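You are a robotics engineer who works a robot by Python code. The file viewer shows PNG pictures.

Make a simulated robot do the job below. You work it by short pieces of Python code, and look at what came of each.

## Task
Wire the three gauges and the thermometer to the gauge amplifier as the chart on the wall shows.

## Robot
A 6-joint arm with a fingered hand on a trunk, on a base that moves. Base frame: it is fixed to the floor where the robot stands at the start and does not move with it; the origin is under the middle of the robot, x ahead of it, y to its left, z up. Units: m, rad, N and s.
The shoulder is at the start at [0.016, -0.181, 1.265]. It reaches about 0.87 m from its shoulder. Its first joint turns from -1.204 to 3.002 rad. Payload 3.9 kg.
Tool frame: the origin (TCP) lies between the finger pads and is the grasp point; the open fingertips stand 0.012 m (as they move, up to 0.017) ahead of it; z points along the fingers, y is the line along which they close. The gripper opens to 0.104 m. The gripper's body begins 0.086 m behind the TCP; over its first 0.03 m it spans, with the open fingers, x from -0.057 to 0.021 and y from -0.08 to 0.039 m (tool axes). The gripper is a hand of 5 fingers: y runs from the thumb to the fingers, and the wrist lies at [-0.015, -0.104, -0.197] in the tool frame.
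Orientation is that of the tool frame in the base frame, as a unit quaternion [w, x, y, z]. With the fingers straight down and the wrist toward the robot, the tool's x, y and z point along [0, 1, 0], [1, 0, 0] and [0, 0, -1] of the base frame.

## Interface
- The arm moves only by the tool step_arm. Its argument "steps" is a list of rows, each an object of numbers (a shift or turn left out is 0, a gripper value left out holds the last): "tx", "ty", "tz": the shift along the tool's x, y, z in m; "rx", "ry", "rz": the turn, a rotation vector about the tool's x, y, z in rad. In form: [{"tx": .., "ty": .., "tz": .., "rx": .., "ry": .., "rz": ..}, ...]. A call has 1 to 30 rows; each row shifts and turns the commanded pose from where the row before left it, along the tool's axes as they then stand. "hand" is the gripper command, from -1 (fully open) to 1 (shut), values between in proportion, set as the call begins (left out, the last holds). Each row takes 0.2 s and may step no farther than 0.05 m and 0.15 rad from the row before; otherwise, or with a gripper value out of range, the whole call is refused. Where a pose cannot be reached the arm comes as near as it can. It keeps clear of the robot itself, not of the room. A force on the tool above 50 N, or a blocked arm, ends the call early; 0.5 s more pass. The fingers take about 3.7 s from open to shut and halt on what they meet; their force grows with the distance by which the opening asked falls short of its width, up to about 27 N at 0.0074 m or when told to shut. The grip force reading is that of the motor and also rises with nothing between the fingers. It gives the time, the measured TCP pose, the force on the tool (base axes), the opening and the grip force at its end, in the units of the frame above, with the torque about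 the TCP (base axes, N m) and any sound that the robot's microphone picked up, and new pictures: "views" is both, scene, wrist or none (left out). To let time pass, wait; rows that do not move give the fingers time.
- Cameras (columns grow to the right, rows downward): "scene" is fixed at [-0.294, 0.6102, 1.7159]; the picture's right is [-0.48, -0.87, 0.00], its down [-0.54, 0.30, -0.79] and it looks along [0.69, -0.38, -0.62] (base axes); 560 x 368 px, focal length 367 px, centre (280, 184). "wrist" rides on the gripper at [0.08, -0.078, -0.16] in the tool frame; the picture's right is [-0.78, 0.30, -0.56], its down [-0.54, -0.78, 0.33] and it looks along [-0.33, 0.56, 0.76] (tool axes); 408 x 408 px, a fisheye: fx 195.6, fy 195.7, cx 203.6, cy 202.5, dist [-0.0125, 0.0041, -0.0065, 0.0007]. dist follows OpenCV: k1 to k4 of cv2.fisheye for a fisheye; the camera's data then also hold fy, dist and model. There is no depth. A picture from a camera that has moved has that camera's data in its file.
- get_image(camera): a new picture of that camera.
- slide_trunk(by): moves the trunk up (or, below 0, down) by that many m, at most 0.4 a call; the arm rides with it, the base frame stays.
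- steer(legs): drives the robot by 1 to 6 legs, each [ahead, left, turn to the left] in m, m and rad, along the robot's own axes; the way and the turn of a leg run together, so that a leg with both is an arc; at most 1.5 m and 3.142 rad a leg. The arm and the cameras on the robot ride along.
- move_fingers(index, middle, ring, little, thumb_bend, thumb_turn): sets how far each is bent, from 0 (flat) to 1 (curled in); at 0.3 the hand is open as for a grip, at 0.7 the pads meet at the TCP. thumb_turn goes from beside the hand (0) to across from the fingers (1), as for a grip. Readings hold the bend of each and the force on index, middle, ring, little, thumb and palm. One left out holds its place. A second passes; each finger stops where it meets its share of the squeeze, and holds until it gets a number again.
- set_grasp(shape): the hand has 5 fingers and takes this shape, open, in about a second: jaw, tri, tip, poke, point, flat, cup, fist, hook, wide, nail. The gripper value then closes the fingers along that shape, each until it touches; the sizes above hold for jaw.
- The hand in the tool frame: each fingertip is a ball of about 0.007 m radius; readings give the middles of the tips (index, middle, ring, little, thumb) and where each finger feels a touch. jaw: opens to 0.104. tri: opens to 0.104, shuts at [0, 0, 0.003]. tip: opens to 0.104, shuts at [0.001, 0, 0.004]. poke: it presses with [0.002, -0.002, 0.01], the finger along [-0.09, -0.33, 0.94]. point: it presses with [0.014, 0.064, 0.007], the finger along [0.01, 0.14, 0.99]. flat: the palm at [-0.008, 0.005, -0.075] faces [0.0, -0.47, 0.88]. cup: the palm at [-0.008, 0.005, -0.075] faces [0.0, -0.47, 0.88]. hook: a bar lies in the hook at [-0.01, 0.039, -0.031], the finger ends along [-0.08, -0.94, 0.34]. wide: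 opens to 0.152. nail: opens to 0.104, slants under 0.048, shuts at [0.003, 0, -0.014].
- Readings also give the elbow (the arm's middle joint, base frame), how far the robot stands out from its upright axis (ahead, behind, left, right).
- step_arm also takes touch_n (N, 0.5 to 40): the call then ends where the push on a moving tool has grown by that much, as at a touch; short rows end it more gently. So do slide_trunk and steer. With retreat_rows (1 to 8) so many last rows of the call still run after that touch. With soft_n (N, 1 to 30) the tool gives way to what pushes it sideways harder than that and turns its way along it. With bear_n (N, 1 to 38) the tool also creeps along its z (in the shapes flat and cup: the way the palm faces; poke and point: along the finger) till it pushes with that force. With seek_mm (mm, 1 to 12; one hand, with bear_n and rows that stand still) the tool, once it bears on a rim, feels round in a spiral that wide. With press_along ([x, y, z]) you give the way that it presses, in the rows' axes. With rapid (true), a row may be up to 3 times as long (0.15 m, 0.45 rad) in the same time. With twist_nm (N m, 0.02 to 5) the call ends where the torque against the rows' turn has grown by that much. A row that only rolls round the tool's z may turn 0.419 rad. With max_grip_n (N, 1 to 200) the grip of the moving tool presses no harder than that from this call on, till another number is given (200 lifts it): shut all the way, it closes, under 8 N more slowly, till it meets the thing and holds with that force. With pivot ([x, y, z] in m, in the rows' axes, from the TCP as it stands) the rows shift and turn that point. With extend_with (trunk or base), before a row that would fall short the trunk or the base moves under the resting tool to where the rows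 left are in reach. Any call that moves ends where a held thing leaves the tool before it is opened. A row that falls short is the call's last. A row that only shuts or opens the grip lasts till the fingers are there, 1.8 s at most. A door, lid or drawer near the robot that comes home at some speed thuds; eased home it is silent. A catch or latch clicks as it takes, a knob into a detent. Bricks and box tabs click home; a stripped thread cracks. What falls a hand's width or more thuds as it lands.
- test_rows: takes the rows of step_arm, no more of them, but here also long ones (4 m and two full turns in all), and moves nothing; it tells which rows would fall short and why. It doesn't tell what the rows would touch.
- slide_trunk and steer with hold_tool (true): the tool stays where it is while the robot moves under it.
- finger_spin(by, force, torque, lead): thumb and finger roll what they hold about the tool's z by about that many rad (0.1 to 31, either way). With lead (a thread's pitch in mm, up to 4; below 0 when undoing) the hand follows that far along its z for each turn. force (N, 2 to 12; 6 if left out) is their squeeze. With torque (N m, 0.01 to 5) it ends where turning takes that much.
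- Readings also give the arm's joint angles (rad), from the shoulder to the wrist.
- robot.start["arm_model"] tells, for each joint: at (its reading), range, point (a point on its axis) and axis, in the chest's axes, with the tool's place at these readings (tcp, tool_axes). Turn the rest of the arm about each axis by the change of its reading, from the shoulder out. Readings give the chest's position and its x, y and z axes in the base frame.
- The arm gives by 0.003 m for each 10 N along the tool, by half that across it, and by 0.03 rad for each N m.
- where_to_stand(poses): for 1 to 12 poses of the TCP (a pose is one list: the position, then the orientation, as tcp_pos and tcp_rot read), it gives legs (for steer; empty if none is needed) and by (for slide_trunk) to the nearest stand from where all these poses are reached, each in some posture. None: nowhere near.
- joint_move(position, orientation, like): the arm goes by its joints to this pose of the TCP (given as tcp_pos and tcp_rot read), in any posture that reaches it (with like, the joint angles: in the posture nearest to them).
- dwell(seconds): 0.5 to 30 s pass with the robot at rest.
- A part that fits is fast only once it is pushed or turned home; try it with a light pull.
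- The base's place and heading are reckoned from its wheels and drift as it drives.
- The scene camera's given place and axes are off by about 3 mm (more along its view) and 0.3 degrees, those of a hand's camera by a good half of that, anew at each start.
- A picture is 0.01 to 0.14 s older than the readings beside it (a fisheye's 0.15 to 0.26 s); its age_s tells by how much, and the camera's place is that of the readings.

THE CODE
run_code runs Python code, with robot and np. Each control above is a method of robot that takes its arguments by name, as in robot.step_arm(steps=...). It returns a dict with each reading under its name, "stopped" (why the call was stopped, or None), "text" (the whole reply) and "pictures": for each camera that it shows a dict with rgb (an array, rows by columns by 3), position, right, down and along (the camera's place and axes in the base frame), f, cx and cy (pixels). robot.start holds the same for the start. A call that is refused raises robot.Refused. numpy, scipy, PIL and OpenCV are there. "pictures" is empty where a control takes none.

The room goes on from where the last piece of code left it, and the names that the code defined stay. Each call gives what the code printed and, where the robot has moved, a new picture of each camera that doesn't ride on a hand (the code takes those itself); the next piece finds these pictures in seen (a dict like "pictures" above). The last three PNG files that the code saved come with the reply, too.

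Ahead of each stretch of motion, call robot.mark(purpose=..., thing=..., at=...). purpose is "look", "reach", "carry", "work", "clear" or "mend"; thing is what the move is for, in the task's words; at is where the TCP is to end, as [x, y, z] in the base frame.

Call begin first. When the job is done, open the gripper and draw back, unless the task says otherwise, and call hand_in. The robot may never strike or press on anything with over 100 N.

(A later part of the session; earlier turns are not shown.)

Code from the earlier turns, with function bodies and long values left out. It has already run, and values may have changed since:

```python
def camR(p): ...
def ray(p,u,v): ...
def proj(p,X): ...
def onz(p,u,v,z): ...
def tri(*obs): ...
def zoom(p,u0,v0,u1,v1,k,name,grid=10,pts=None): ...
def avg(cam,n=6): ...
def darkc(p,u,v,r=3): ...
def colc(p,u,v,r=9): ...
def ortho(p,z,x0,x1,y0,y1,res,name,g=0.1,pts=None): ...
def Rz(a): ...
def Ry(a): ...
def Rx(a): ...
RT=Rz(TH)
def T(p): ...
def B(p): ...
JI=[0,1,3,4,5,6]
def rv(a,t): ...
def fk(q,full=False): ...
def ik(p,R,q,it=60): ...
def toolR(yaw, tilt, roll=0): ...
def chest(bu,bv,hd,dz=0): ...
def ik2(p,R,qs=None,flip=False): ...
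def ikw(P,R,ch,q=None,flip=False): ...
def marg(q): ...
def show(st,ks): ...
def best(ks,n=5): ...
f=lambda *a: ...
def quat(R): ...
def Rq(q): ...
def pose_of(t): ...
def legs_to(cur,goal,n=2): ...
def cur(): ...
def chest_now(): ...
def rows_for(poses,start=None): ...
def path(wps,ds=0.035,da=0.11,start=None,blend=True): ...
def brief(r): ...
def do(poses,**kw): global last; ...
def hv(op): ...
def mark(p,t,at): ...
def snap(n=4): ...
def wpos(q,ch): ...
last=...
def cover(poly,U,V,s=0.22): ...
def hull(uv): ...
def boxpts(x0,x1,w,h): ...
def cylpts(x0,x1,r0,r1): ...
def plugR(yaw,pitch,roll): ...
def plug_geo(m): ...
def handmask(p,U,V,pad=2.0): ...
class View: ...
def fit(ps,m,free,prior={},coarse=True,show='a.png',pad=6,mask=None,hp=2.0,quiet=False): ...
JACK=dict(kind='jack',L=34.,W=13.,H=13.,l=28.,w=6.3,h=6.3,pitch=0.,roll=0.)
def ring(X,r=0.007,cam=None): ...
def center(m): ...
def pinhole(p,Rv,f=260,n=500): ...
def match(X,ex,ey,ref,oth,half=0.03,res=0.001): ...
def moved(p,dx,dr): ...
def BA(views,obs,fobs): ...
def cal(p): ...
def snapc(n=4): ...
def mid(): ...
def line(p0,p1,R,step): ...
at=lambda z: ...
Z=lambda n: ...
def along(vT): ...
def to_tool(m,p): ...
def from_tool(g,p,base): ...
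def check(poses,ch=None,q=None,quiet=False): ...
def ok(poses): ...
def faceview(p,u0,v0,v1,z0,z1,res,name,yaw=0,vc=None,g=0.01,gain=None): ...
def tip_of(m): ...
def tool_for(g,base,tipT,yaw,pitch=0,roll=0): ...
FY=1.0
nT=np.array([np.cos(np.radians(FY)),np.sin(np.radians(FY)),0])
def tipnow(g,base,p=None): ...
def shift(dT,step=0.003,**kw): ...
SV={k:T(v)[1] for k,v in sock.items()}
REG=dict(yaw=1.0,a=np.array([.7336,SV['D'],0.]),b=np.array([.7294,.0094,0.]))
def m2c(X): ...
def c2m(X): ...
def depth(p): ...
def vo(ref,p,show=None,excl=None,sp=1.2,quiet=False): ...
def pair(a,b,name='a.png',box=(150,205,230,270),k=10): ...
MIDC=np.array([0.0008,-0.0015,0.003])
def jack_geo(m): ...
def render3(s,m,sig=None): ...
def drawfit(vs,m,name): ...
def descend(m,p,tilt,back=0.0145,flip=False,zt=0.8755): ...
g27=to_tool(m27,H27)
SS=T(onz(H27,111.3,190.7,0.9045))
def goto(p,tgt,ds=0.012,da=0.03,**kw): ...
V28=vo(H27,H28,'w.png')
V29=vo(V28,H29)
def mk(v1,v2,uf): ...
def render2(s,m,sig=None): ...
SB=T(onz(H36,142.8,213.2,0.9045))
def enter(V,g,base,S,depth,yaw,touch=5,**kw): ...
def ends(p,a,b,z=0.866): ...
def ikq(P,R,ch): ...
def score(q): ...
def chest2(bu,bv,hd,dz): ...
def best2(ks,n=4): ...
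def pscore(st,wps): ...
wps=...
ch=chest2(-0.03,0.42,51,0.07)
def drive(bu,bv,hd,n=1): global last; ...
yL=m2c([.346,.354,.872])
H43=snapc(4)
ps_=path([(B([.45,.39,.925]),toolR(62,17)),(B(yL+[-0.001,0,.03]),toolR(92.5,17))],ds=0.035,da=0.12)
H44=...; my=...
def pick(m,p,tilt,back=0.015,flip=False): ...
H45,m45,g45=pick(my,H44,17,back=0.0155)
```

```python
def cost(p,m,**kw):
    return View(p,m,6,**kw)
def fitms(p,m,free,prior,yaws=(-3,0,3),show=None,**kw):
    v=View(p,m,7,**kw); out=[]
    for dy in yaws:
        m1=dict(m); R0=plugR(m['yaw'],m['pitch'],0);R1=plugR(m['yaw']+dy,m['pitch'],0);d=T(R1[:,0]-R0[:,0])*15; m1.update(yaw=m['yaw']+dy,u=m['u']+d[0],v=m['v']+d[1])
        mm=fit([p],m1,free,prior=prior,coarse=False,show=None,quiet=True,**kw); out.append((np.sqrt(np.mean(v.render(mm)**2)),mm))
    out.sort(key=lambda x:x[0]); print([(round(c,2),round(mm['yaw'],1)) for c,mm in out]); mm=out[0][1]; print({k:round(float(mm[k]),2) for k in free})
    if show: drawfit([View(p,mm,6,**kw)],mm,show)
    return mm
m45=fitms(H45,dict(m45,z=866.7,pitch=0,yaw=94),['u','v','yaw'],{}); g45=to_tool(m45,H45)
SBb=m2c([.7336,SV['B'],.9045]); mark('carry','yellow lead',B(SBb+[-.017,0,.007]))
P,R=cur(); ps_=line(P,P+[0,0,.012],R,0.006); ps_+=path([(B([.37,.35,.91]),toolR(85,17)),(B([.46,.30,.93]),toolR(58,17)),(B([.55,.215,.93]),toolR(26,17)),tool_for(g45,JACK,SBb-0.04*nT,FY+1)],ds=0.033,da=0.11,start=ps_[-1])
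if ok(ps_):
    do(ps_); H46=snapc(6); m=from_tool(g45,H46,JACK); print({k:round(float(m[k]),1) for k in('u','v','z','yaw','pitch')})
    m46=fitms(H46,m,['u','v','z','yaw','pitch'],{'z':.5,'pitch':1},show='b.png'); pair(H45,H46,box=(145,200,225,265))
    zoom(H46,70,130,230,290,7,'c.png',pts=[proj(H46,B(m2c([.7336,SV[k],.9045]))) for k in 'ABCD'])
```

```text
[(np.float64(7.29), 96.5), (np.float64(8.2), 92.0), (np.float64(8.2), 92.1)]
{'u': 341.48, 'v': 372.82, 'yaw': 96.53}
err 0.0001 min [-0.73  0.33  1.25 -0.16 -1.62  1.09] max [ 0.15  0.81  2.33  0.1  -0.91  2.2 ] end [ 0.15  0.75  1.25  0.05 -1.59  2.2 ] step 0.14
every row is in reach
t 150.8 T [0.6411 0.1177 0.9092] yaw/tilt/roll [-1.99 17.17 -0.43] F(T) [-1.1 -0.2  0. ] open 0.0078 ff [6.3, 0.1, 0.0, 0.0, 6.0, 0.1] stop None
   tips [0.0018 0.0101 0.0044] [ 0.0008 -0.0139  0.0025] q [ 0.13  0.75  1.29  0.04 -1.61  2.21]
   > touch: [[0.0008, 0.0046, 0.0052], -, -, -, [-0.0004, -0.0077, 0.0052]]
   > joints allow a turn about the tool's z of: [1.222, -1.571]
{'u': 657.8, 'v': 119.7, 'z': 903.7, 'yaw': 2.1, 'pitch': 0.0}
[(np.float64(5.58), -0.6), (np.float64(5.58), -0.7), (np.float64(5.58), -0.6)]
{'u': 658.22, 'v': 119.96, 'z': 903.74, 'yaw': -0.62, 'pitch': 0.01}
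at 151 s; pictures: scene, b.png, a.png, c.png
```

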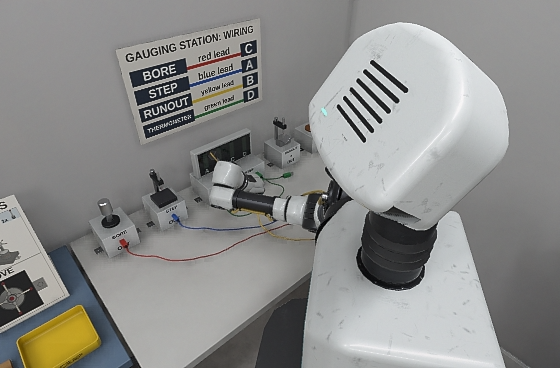

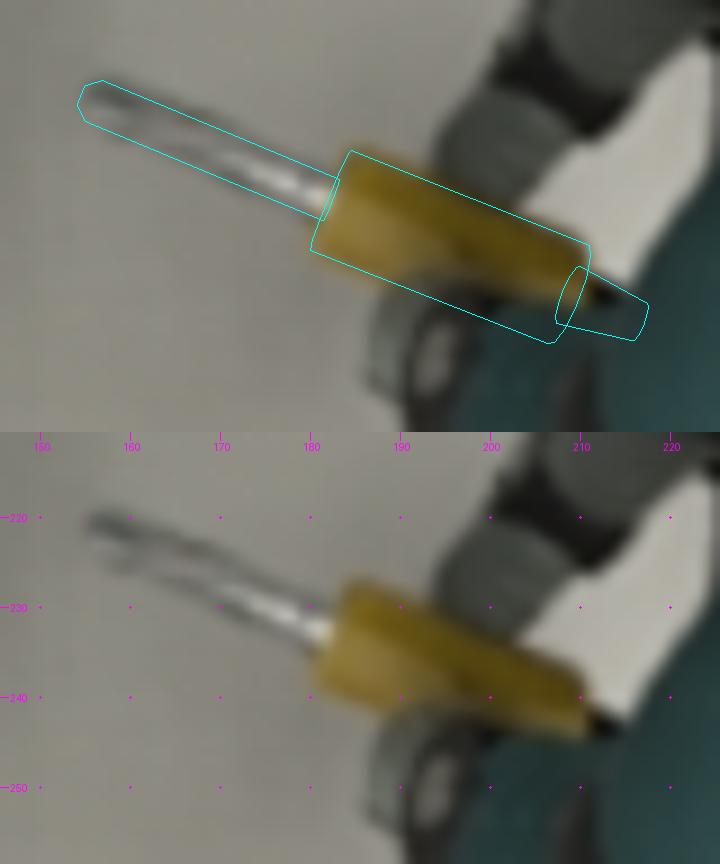

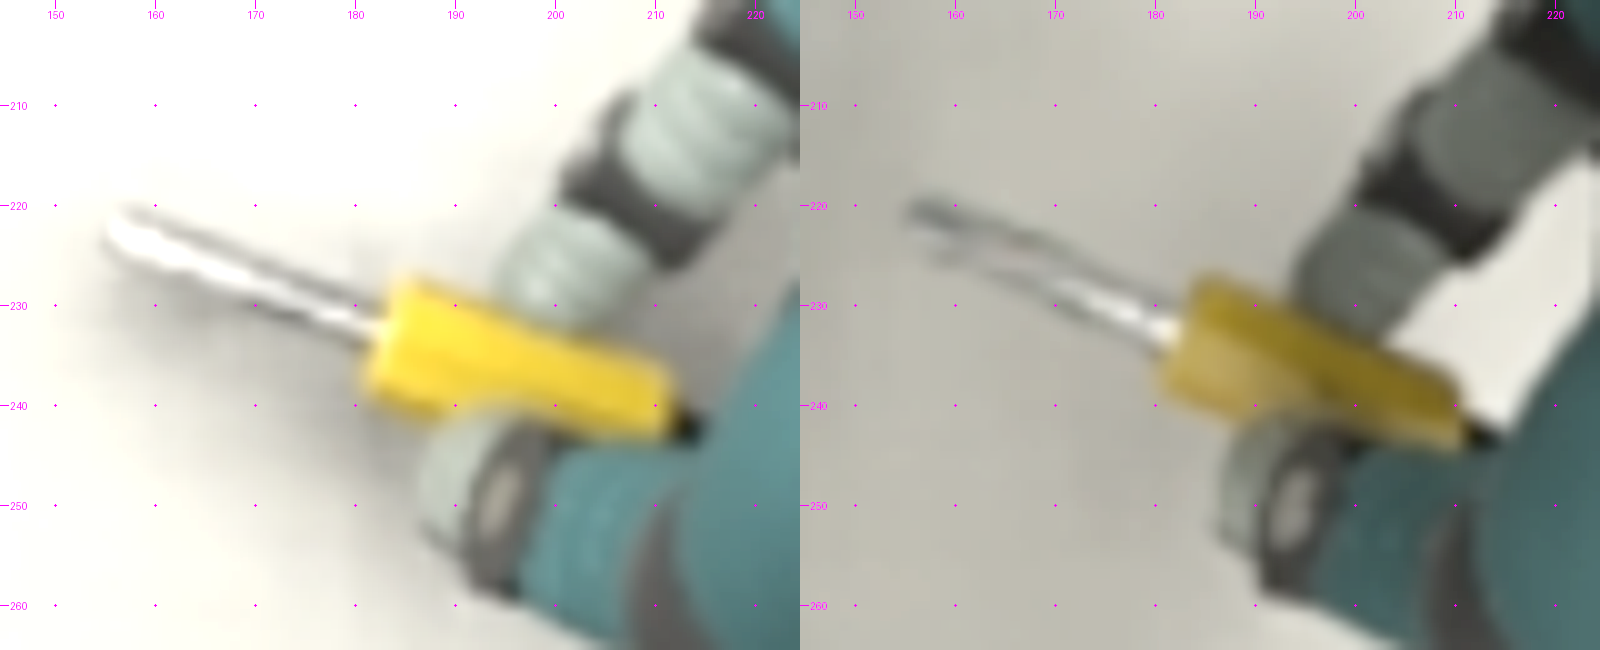

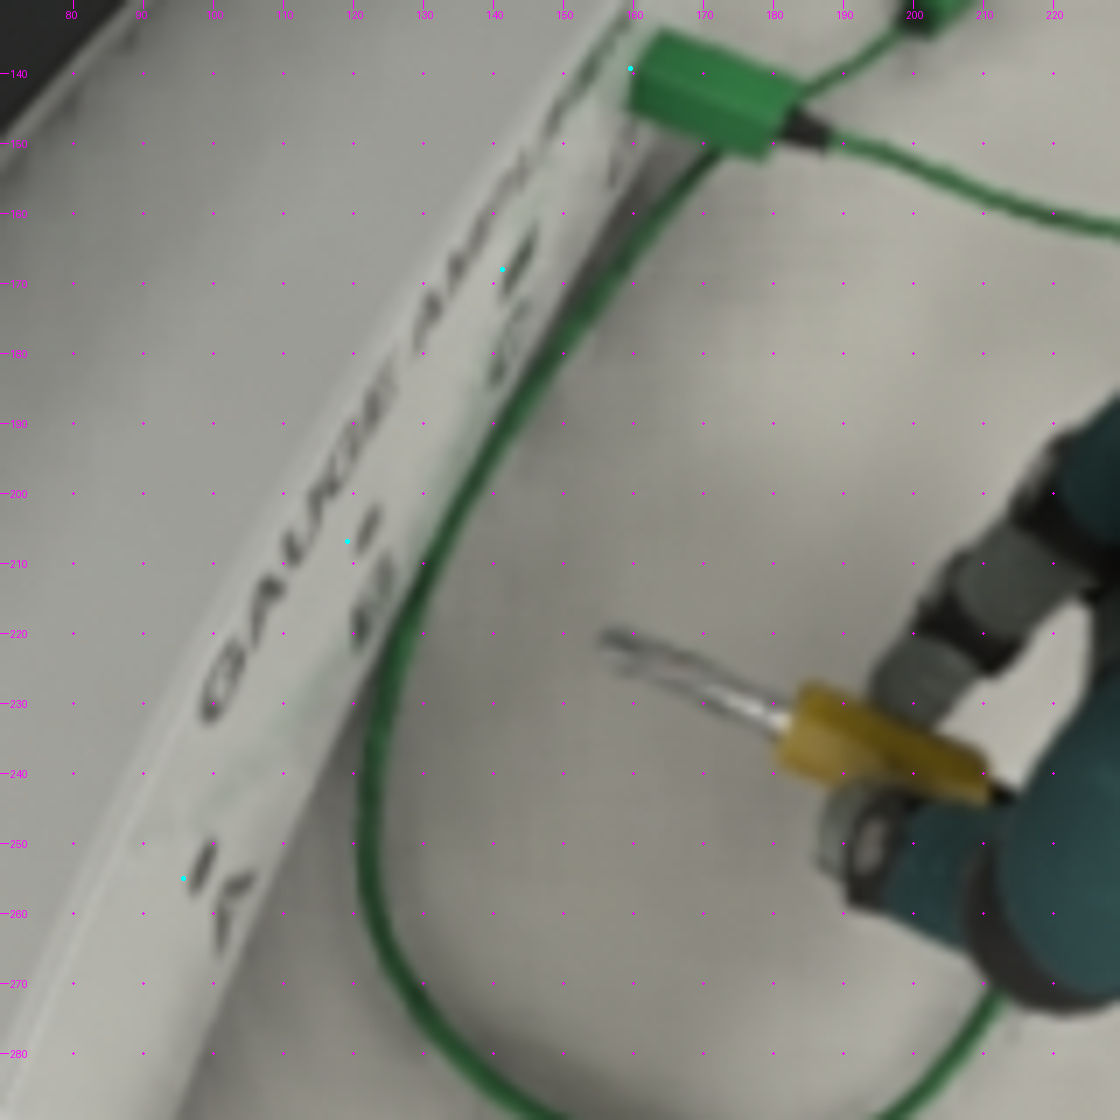

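```python
pts={k:T(onz(H46,*uv,.9045)) for k,uv in (('A',(98.5,253.3)),('B',(122.1,205.2)),('C',(143.6,167)))}; print(pts)
d=pts['A']-pts['C']; FY=float(np.degrees(np.arctan2(-d[0],d[1])));print(FY,np.linalg.norm(d)/2); FY=(FY+1.0)/2; nT=np.array([np.cos(np.radians(FY)),np.sin(np.radians(FY)),0])
SBb=pts['B']; REG.update(yaw=FY,a=np.array([.7336,SV['B'],0]),b=SBb*[1,1,0]); g46=to_tool(m46,H46)
goto(H46,tool_for(g46,JACK,SBb-0.006*nT,FY-0.7),ds=0.008,hand=1.0,max_grip_n=45)
H47=snapc(6); V47=vo(H46,H47); print(tipnow(g46,JACK,H47),tipnow(g46,JACK,V47)); pair(H46,H47,box=(140,200,220,265))
m47=fitms(V47,from_tool(g46,V47,JACK),['u','v','z','yaw','pitch'],{'z':.5,'pitch':1},show='b.png'); print(T(tip_of(m47)),SBb)
```

```text
{'A': array([0.7253, 0.1732, 0.9045]), 'B': array([0.7262, 0.1181, 0.9045]), 'C': array([0.7273, 0.0629, 0.9045])}
1.06309090653978 0.05511882282978405
t 152.4 T [0.6726 0.1139 0.9103] yaw/tilt/roll [-1.64 17.05 -0.47] F(T) [-0.  -1.1  0.2] open 0.008 ff [11.1, 0.0, 0.0, 0.0, 11.0, 0.0] stop None
   tips [0.0014 0.0093 0.0036] [ 0.0014 -0.0129  0.0033] q [ 0.28  0.72  1.09 -0.02 -1.52  2.12]
   > touch: [[0.0006, 0.0052, 0.0037], -, -, -, [0.0, -0.0083, 0.0042]]
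   > joints allow a turn about the tool's z of: [0.698, -1.92]
vo [-1.06  0.19  1.76  0.17  0.11  0.04] sd [0.1  0.08 0.08 0.04 0.04 0.03] n 94 med px 0.49
[0.72   0.117  0.9032] [0.7189 0.1172 0.9049]
[(np.float64(7.09), -1.0), (np.float64(7.09), -1.0), (np.float64(7.09), -1.0)]
{'u': 688.37, 'v': 116.94, 'z': 904.88, 'yaw': -0.97, 'pitch': -0.12}
[0.7187 0.1164 0.9048] [0.7262 0.1181 0.9045]
at 152 s; pictures: scene, a.png, b.png
```

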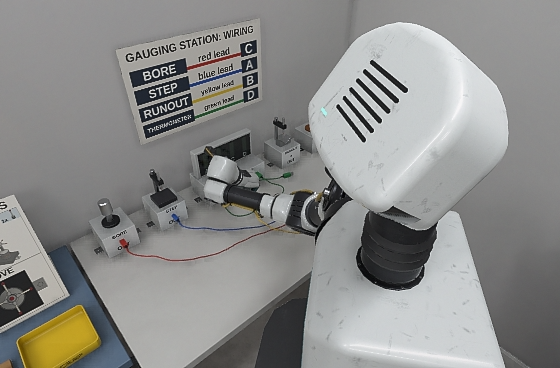

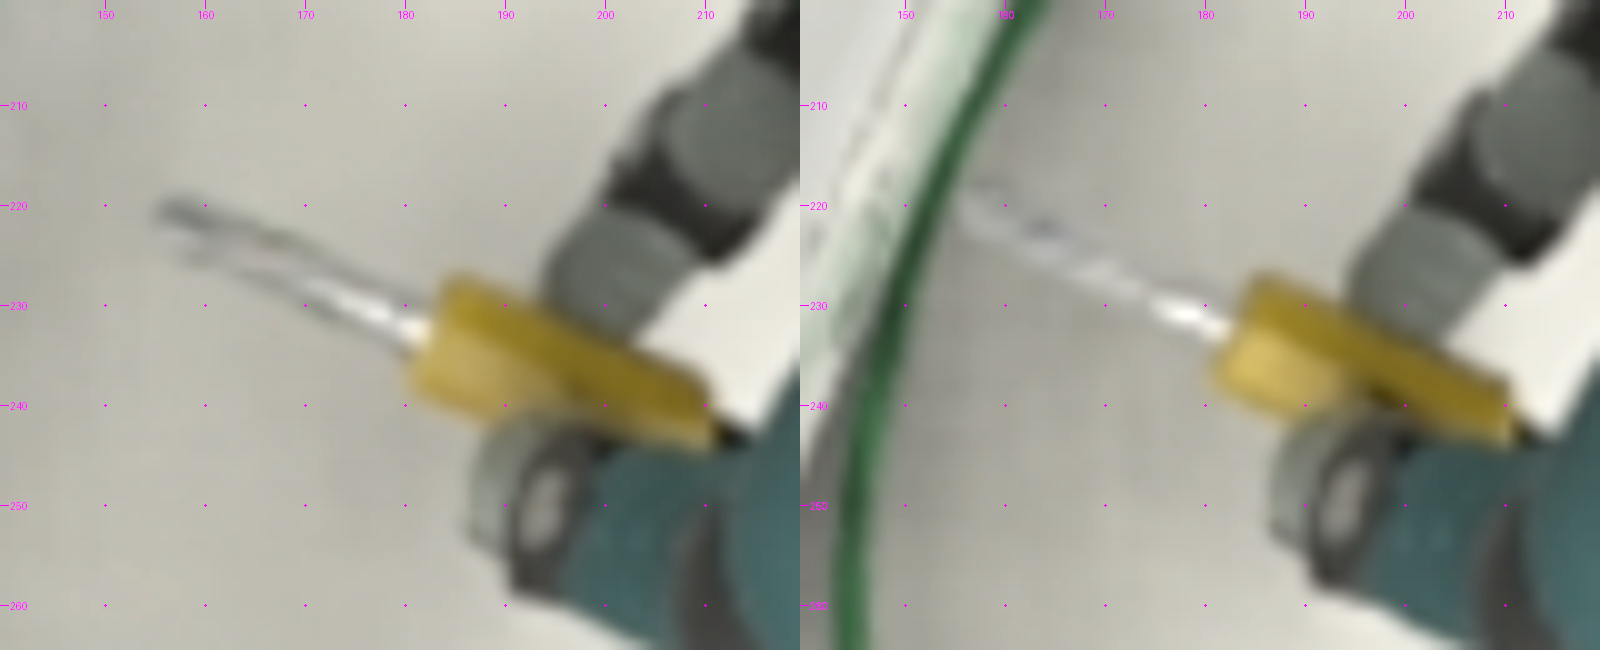

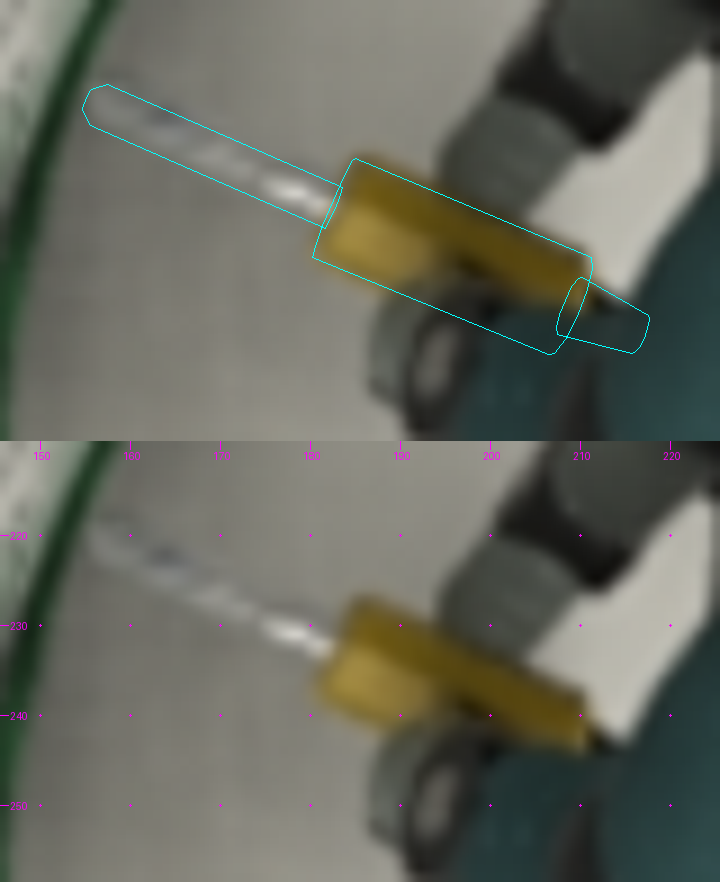

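```python
g47=to_tool(m47,V47); mark('work','yellow lead into socket B',cur()[0]+B(nT)*0.038)
enter(V47,g47,JACK,SBb,0.02,FY-0.5,touch=4)
H48=snapc(); V48=vo(V47,H48); t48=tipnow(g47,JACK,V48); print(t48,t48-SBb); pair(H47,H48,box=(145,200,225,265))
```

```text
t 157.2 T [0.6915 0.1149 0.909 ] yaw/tilt/roll [ 0.09 16.63 -0.33] F(T) [-2.4  0.5  0.9] open 0.0061 ff [20.0, 0.1, 0.0, 0.1, 20.7, 0.0] stop stopped in row 21: the force on the tool changed by as much as was asked; the commanded pose now lies on the row's line, as far along as the tool got
   tips [0.0014 0.0093 0.0036] [-0.0002 -0.0129  0.0019] q [ 0.38  0.7   0.96 -0.07 -1.45  2.05]
   > touch: [[0.0012, 0.0051, 0.0045], -, -, -, [0.0005, -0.0078, 0.0036]]
   > joints allow a turn about the tool's z of: [0.524, -1.745]
   > stopped in row 21: the force on the tool changed by as much as was asked; the commanded pose now lies on the row's line, as far along as the tool got
vo [-0.23 -0.55  2.44  0.09  0.12  0.11] sd [0.08 0.07 0.07 0.03 0.04 0.03] n 87 med px 0.35
[0.7385 0.1179 0.9056] [ 0.0123 -0.0002  0.0011]
at 157 s; pictures: scene, a.png
```

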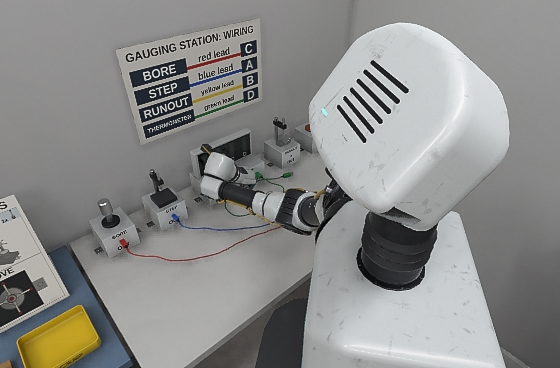

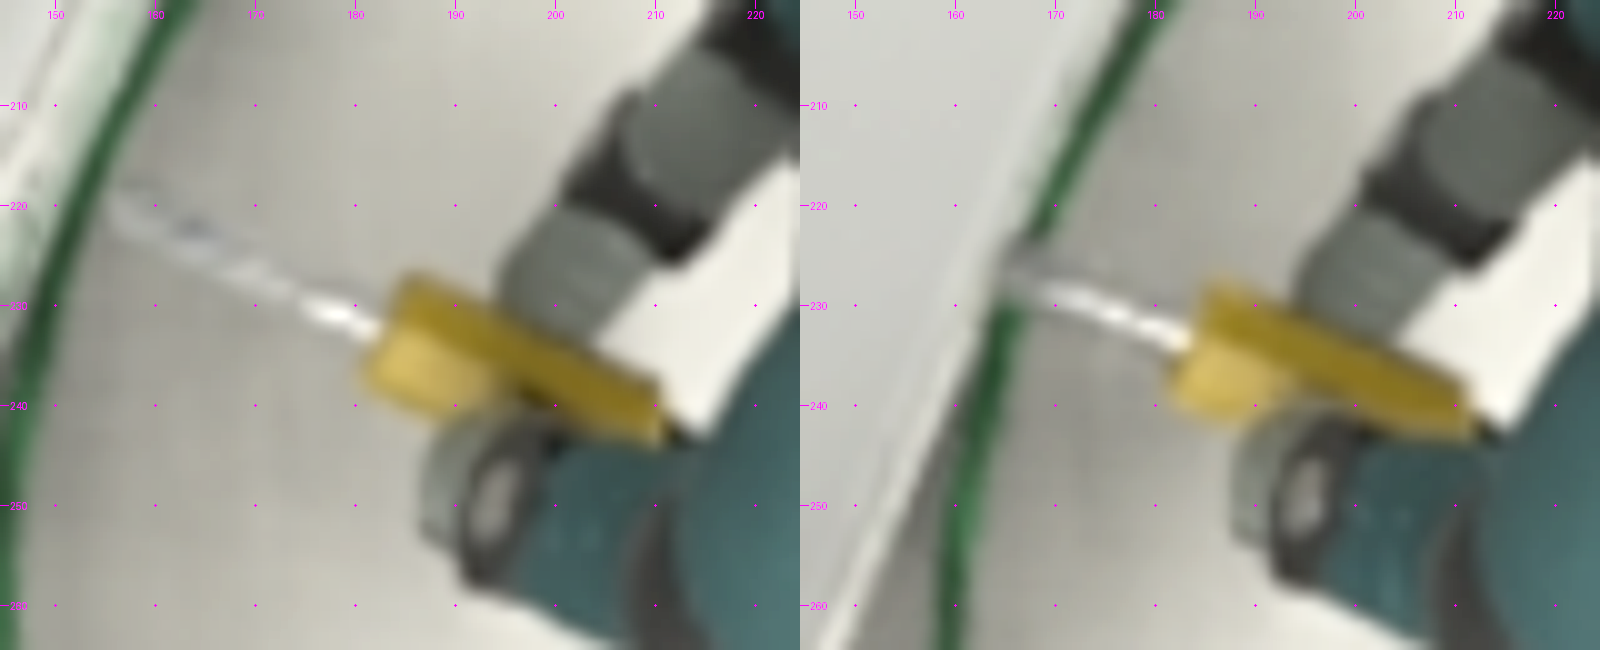

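```python
P,R=cur()
do(rows_for(line(P,P+B(nT)*0.030+B([0,0.0018,0]),R,0.0015))+Z(2),touch_n=14)
H49=snapc(); V49=vo(V48,H49); print(tipnow(g47,JACK,V49)-SBb); pair(H48,H49,box=(145,200,225,265))
```

```text
t 159.5 T [0.6954 0.114  0.911 ] yaw/tilt/roll [-0.25 16.26 -0.48] F(T) [-7.9  0.7  3.9] open 0.0052 ff [23.9, 0.0, 0.0, 0.1, 24.5, 0.0] stop stopped in row 9: the force on the tool changed by as much as was asked; the commanded pose now lies on the row's line, as far along as the tool got
   tips [0.0015 0.008  0.0043] [-0.0035 -0.0112  0.002 ] q [ 0.42  0.69  0.9  -0.09 -1.44  2.04]
   > touch: [[0.0011, 0.0045, 0.0048], -, -, -, [-0.0044, -0.0063, 0.0046]]
   > joints allow a turn about the tool's z of: [0.349, -1.745]
   > stopped in row 9: the force on the tool changed by as much as was asked; the commanded pose now lies on the row's line, as far along as the tool got
vo [0.48 0.22 1.99 0.15 0.19 0.16] sd [0.06 0.05 0.06 0.03 0.03 0.02] n 94 med px 0.39
[ 0.0163 -0.0017  0.0014]
at 159 s; pictures: scene, a.png
```

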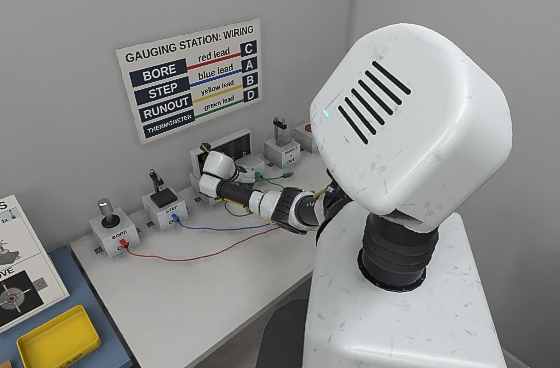

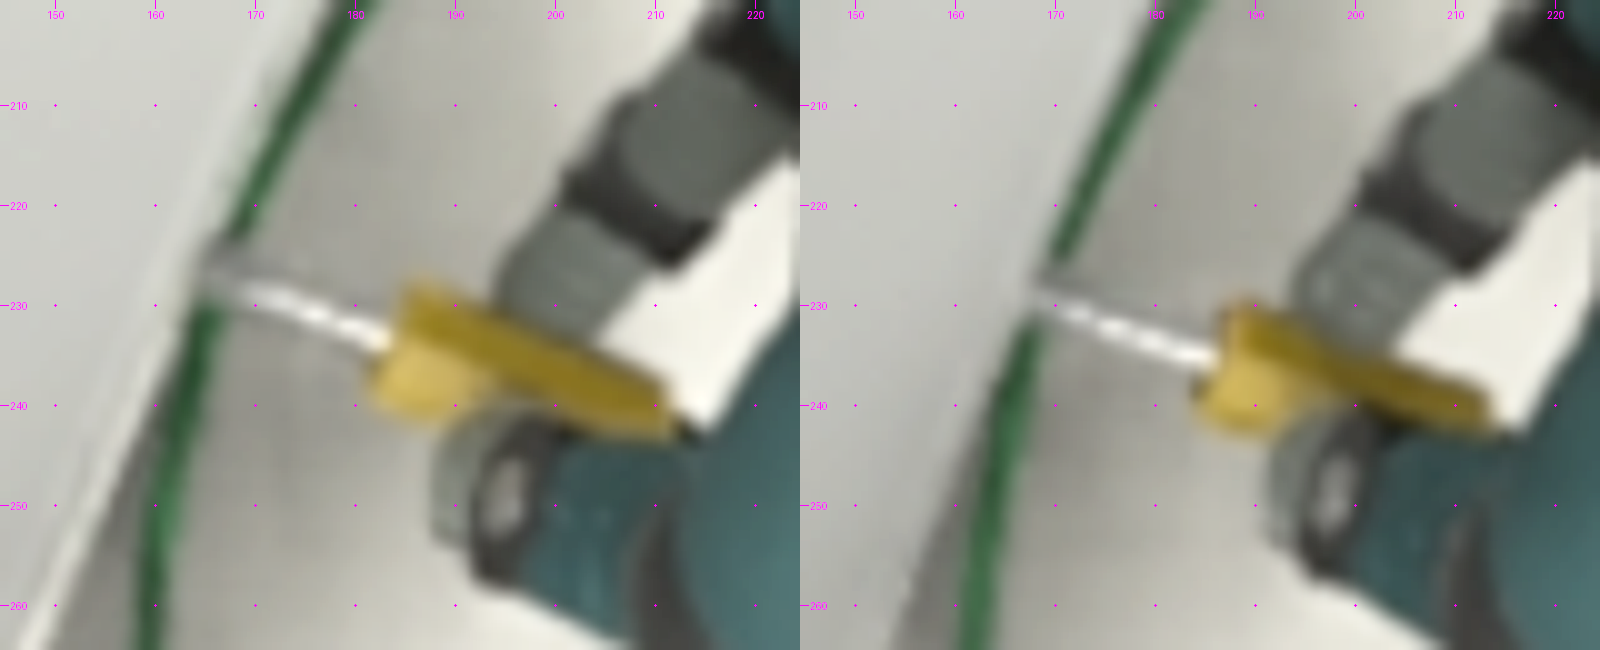

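```python
for V in (V47,V48,V49):
    m=from_tool(g47,V,JACK); mm=fitms(V,m,['u','v','z','yaw','pitch'],{'z':1,'pitch':6},yaws=(0,3,6),show='b.png',mask=lambda u,v:u>171-(v-225)*0.3); print('tip',T(tip_of(mm))-SBb,'pinch',T(V['tp']+V['tR']@(V['ft'][0]+V['ft'][4])/2)-SBb)
for V in (V28,V29):
    m=from_tool(g27,V,JACK); mm=fitms(V,m,['u','v','z','yaw','pitch'],{'z':1,'pitch':6},yaws=(0,3,6),mask=lambda u,v:u>176-(v-225)*0.3); print('STEP tip',T(tip_of(mm))-SS,'pinch',T(V['tp']+V['tR']@(V['ft'][0]+V['ft'][4])/2)-SS)
print(last['wrist_torque'],T(last['wrist_torque']))
```

```text
[(np.float64(6.59), 0.3), (np.float64(6.59), 0.2), (np.float64(6.59), 0.3)]
{'u': 688.35, 'v': 116.97, 'z': 904.83, 'yaw': 0.31, 'pitch': 2.44}
tip [-0.0076 -0.001   0.0016] pinch [-0.0523 -0.001   0.0039]
[(np.float64(6.43), 4.3), (np.float64(6.44), 3.9), (np.float64(6.44), 3.8)]
{'u': 707.2, 'v': 118.06, 'z': 905.42, 'yaw': 4.31, 'pitch': 2.1}
tip [0.0112 0.0022 0.002 ] pinch [-0.0335 -0.0009  0.0054]
[(np.float64(5.42), 9.1), (np.float64(5.43), 9.1), (np.float64(5.43), 9.1)]
{'u': 707.82, 'v': 117.74, 'z': 905.87, 'yaw': 9.08, 'pitch': 8.17}
tip [0.0113 0.0043 0.0057] pinch [-0.0309 -0.0023  0.0052]
[(np.float64(5.93), 4.6), (np.float64(5.93), 4.6), (np.float64(5.93), 4.6)]
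{'u': 686.75, 'v': 350.99, 'z': 905.28, 'yaw': 4.62, 'pitch': 4.85}
STEP tip [-0.0067  0.0016  0.0033] pinch [-0.0509 -0.0014  0.0029]
[(np.float64(5.07), 5.6), (np.float64(5.07), 5.6), (np.float64(5.07), 5.5)]
{'u': 704.64, 'v': 351.42, 'z': 905.1, 'yaw': 5.65, 'pitch': 4.97}
STEP tip [0.0111 0.0025 0.0032] pinch [-0.0329 -0.001   0.0038]
[-0.01, 0.03, -0.09] [-0.0033  0.0315 -0.09  ]
at 159 s; pictures: b.png
```

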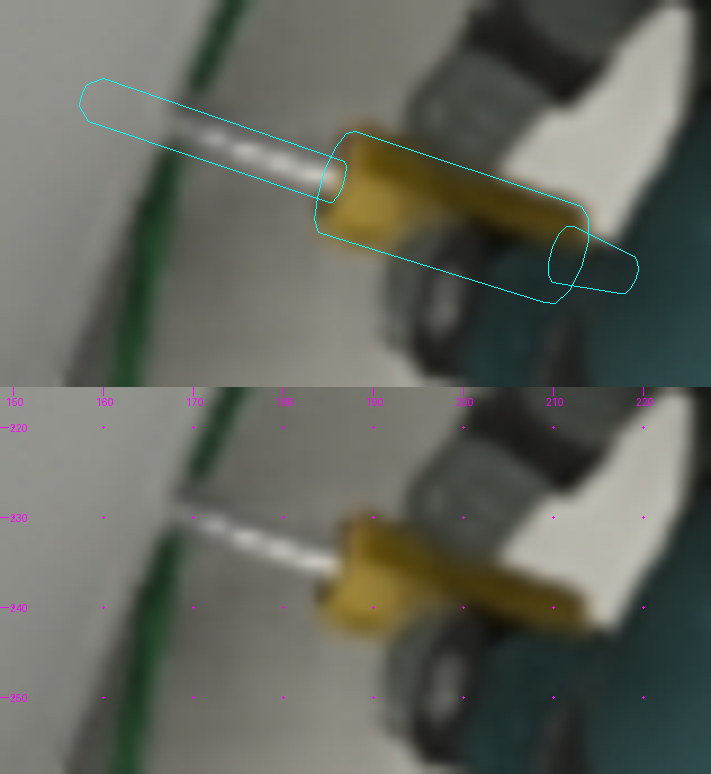

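```python
P,R=cur(); do(rows_for(line(P,P+B([-0.0025,0.002,0.002]),R,0.0015))+Z(4)); print(T(last['mean force']),T(last['wrist_torque']))
H50=snapc(); V50=vo(V49,H50); print(tipnow(g47,JACK,V50)-SBb); pair(H49,H50,box=(145,200,225,265))
mm=fitms(V50,from_tool(g47,V50,JACK),['u','v','z','yaw','pitch'],{'z':1,'pitch':6},yaws=(0,3,6),mask=lambda u,v:u>171-(v-225)*0.3)
```

```text
t 160.9 T [0.6948 0.1149 0.9116] yaw/tilt/roll [-0.12 16.96 -0.45] F(T) [-2.7 -2.1  2.1] open 0.0052 ff [25.1, 0.0, 0.0, 0.0, 21.6, 0.1] stop None
   tips [0.0015 0.0077 0.0036] [-0.0022 -0.0124  0.0019] q [ 0.39  0.7   0.94 -0.08 -1.44  2.05]
   > mean force: [-2.22, -2.94, 1.68]
   > touch: [[0.0004, 0.0047, 0.0056], -, -, -, [-0.0025, -0.0076, 0.004]]
   > joints allow a turn about the tool's z of: [0.524, -1.745]
[-2.8037 -2.3898  1.68  ] [-0.0358 -0.0228 -0.1   ]
vo [-0.31 -0.04  1.79  0.15  0.07  0.03] sd [0.05 0.05 0.06 0.02 0.04 0.02] n 111 med px 0.37
[ 0.0151 -0.0003  0.0024]
[(np.float64(5.93), 6.5), (np.float64(5.93), 6.5), (np.float64(5.93), 6.5)]
{'u': 707.52, 'v': 118.72, 'z': 906.45, 'yaw': 6.52, 'pitch': 7.5}
at 161 s; pictures: scene, a.png
```

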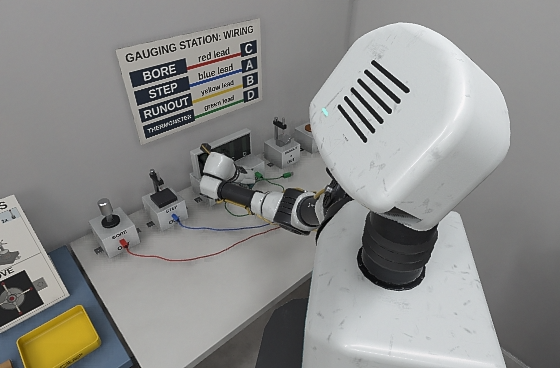

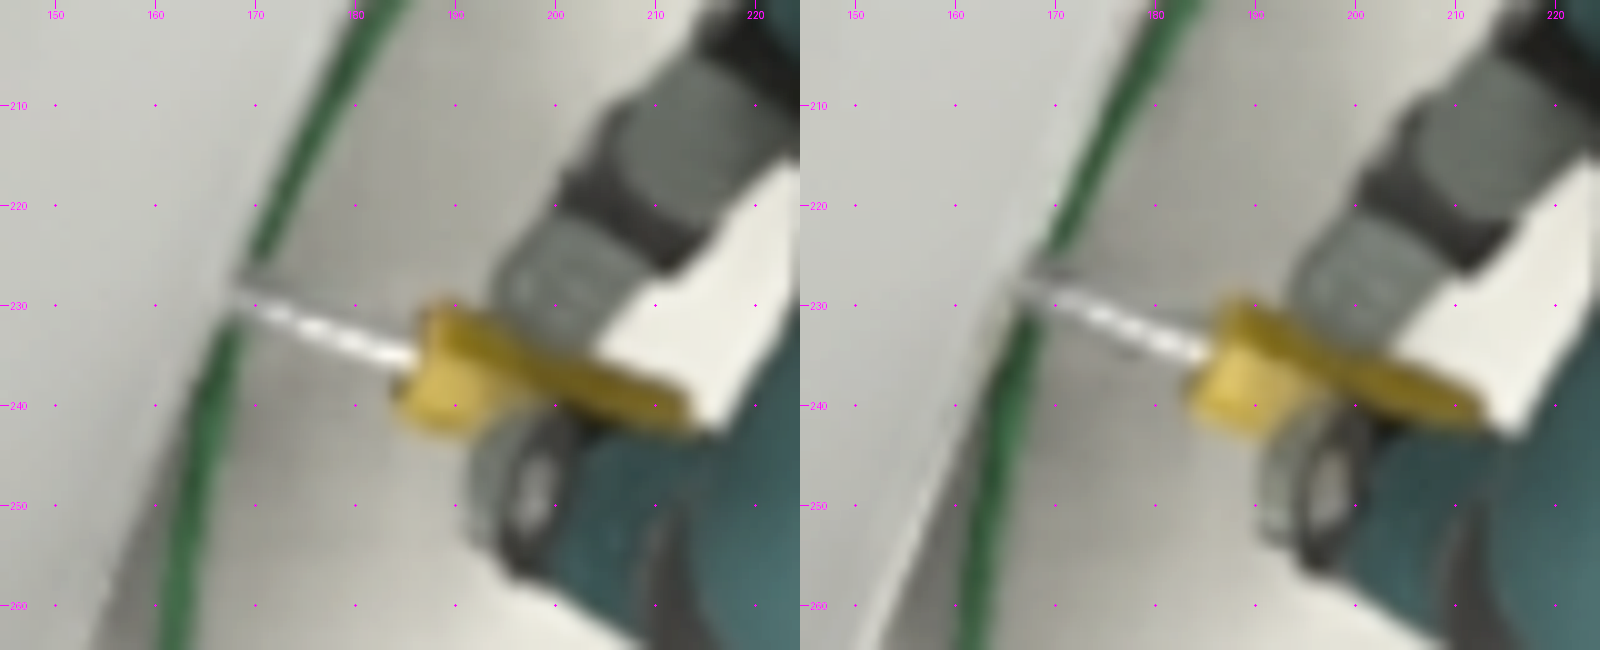

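```python
def turn_about(pt,yaw,pitch,dT=(0,0,0),n=4):
    P,R=cur(); c=P+R@pt; out=[]
    for i in range(1,n+1):
        s=i/n; dR=RT@Rz(np.radians(yaw*s))@Ry(-np.radians(pitch*s))@RT.T; out.append((c+B(dT)*s-dR@R@pt,dR@R))
    return out
do(rows_for(turn_about(np.array([-0.001,-0.002,0.006]),-7,2,(0,-0.0003,0)))+Z(4)); print(T(last['mean force']),T(last['wrist_torque']))
H51=snapc(); V51=vo(V50,H51); pair(H50,H51,box=(145,200,225,265))
m51=fitms(V51,mm,['u','v','z','yaw','pitch'],{'z':1,'pitch':6},yaws=(0,-3,-6),mask=lambda u,v:u>171-(v-225)*0.3); print('pinch',T(V51['tp']+V51['tR']@(V51['ft'][0]+V51['ft'][4])/2)-SBb)
```

```text
t 162.6 T [0.6942 0.1166 0.9115] yaw/tilt/roll [-6.96 18.88 -0.46] F(T) [-0.5 -2.4  1.4] open 0.0052 ff [24.3, 0.1, 0.0, 0.0, 21.8, 0.0] stop None
   tips [0.0015 0.0077 0.0036] [-0.0022 -0.0124  0.0019] q [ 0.44  0.67  0.88 -0.13 -1.47  2.16]
   > mean force: [-1.22, -1.84, 1.7]
   > touch: [[0.0016, 0.005, 0.0055], -, -, -, [-0.0031, -0.0069, 0.0041]]
   > joints allow a turn about the tool's z of: [0.349, -1.92]
[-1.5893 -1.5323  1.7   ] [-0.0098  0.0022 -0.06  ]
vo [-0.   -1.06  2.23  0.16  0.05  0.13] sd [0.06 0.06 0.07 0.03 0.04 0.02] n 85 med px 0.33
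[(np.float64(6.47), 4.9), (np.float64(6.47), 5.0), (np.float64(6.47), 5.0)]
{'u': 707.63, 'v': 119.05, 'z': 906.22, 'yaw': 4.93, 'pitch': 8.04}
pinch [-0.031   0.0009  0.0066]
at 163 s; pictures: scene, a.png
```

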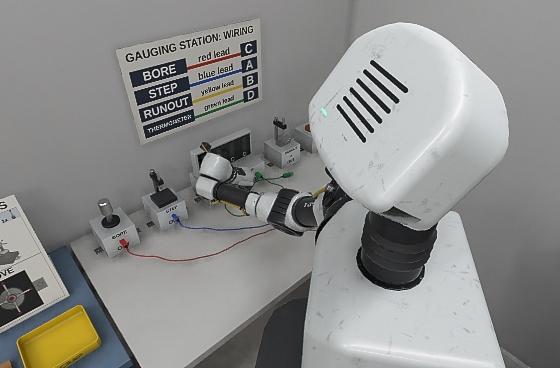

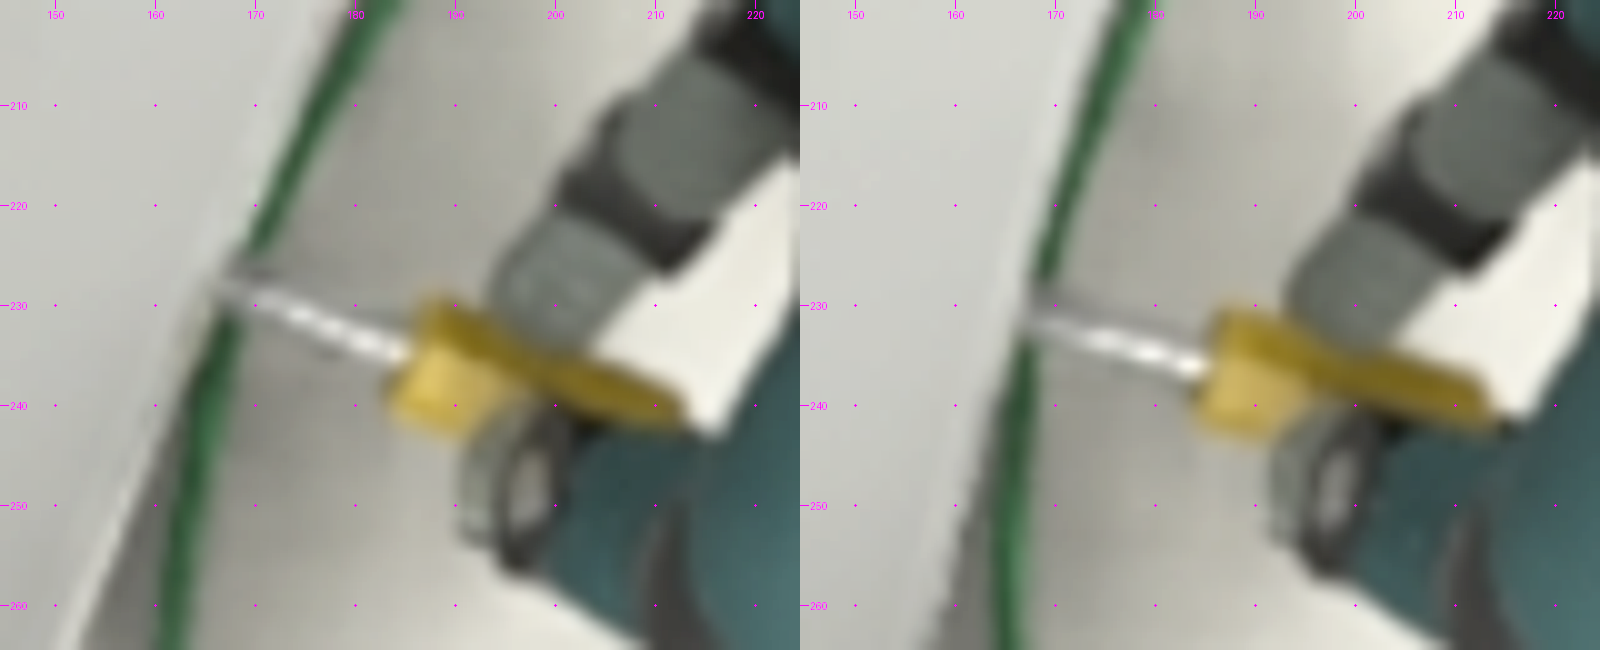

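```python
P,R=cur(); P1=P+B([0.0005,-0.0003,0.0018])
do(rows_for(line(P,P1,R,0.001)+line(P1,P1+B([0.010,0.0012,0.0005]),R,0.001))+Z(2),touch_n=15); print(T(last['wrist_torque']))
H52=snapc(); V52=vo(V51,H52); pair(H51,H52,box=(145,200,225,265))
g51=to_tool(m51,V51); m52=fitms(V52,from_tool(g51,V52,JACK),['u','v','z','yaw','pitch'],{'z':1,'pitch':6},yaws=(0,-3,3),mask=lambda u,v:u>180-(v-225)*0.3); print('pinch',T(V52['tp']+V52['tR']@(V52['ft'][0]+V52['ft'][4])/2)-SBb)
```

```text
t 165.5 T [0.7037 0.1169 0.919 ] yaw/tilt/roll [-6.75 19.36 -0.28] F(T) [ 1.3 -0.1  8.6] open 0.005 ff [0.0, 0.0, 0.1, 0.0, 0.0, 0.0] stop stopped in row 12: the force on the tool changed by as much as was asked; the commanded pose now lies on the row's line, as far along as the tool got
   tips [0.0021 0.0014 0.0015] [-0.0058 -0.0061  0.0011] q [ 0.49  0.67  0.84 -0.15 -1.46  2.14]
   > joints allow a turn about the tool's z of: [0.349, -1.92]
   > stopped in row 12: the force on the tool changed by as much as was asked; the commanded pose now lies on the row's line, as far along as the tool got
[-0.0477 -0.0304  0.01  ]
vo [-0.66  0.09  2.94  0.02  0.15  0.01] sd [0.06 0.06 0.1  0.03 0.04 0.02] n 84 med px 0.38
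[(np.float64(5.63), 3.8), (np.float64(5.63), 3.7), (np.float64(5.64), 3.8)]
{'u': 713.57, 'v': 122.95, 'z': 915.7, 'yaw': 3.78, 'pitch': -2.92}
pinch [-0.0242  0.002   0.0155]
at 166 s; pictures: scene, a.png
```

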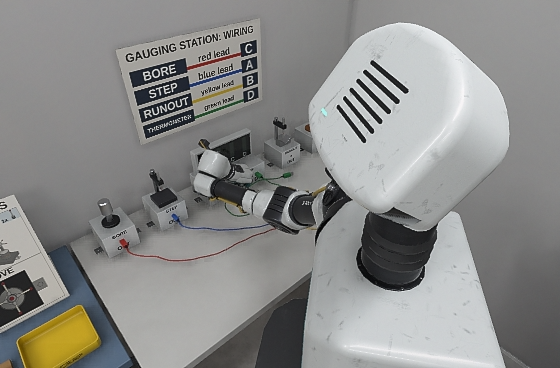

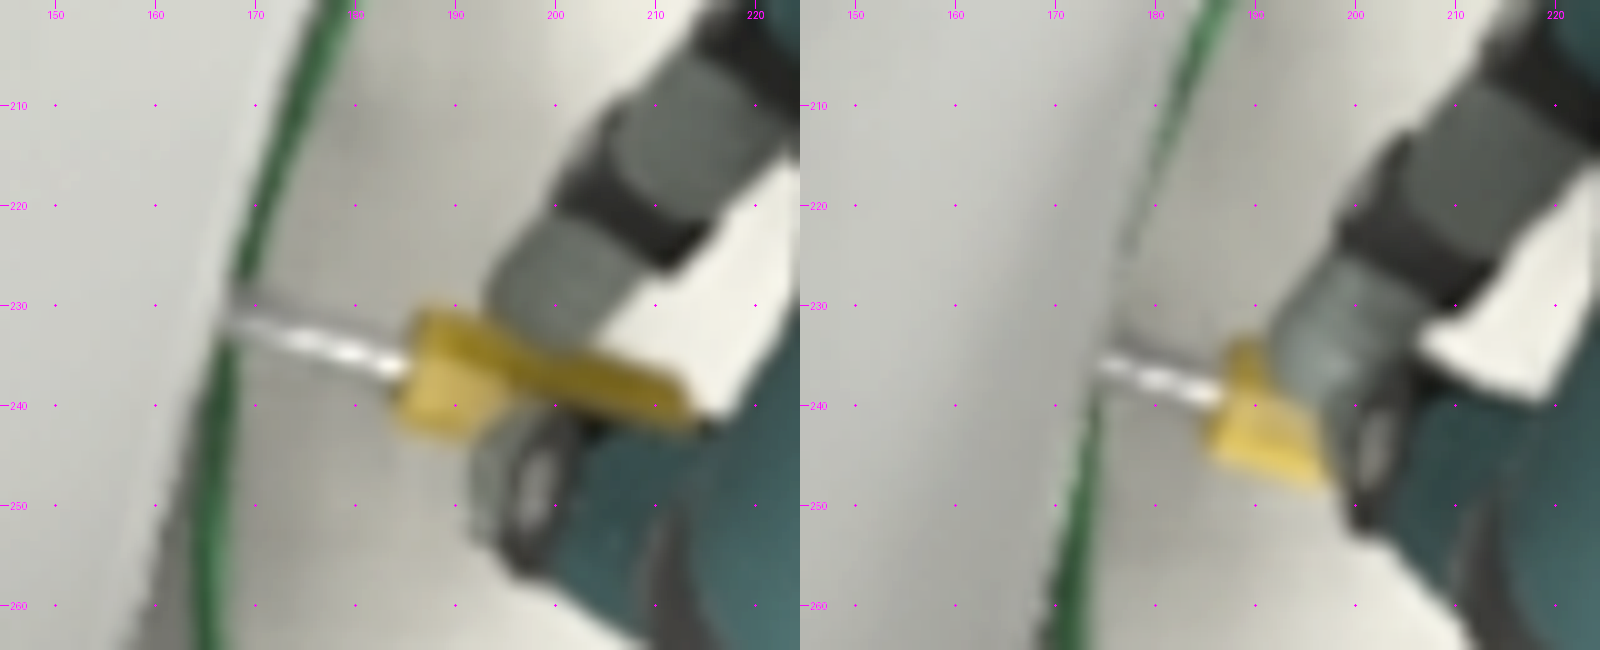

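```python
P,R=cur(); mark('mend','yellow lead in socket B',P+B([-0.004,0,-0.008]))
do(line(P,P+B([-0.001,0,0.003]),R,0.0015),hand=hv(0.026))
H53=snapc(6); V53=vo(V52,H53); pair(H52,H53,box=(145,200,225,265))
m53=fitms(V53,dict(JACK,u=713,v=118.5,z=904.5,yaw=2,pitch=3),['u','v','z','yaw','pitch'],{'z':3,'pitch':6},mask=lambda u,v:u>179-(v-225)*0.2,show='b.png'); print('pinch',T(V53['tp']+V53['tR']@MIDC))
```

```text
t 166.7 T [0.6994 0.1192 0.9161] yaw/tilt/roll [-6.64 18.89 -0.28] F(T) [ 0.2 -0.1 -0.5] open 0.0283 ff [0.0, 0.0, 0.1, 0.1, 0.0, 0.1] stop None
   tips [-0.0003  0.0195  0.0035] [-0.0006 -0.0207  0.0026] q [ 0.48  0.66  0.85 -0.14 -1.47  2.14]
   > joints allow a turn about the tool's z of: [0.349, -1.92]
vo [ 0.96 -1.35  2.25  0.12  0.08 -0.04] sd [0.06 0.05 0.09 0.02 0.04 0.02] n 97 med px 0.31
[(np.float64(5.92), 2.6), (np.float64(5.92), 3.0), (np.float64(5.92), 3.0)]
{'u': 713.16, 'v': 118.88, 'z': 905.46, 'yaw': 2.64, 'pitch': 2.96}
pinch [0.7029 0.1202 0.916 ]
at 167 s; pictures: scene, a.png, b.png
```

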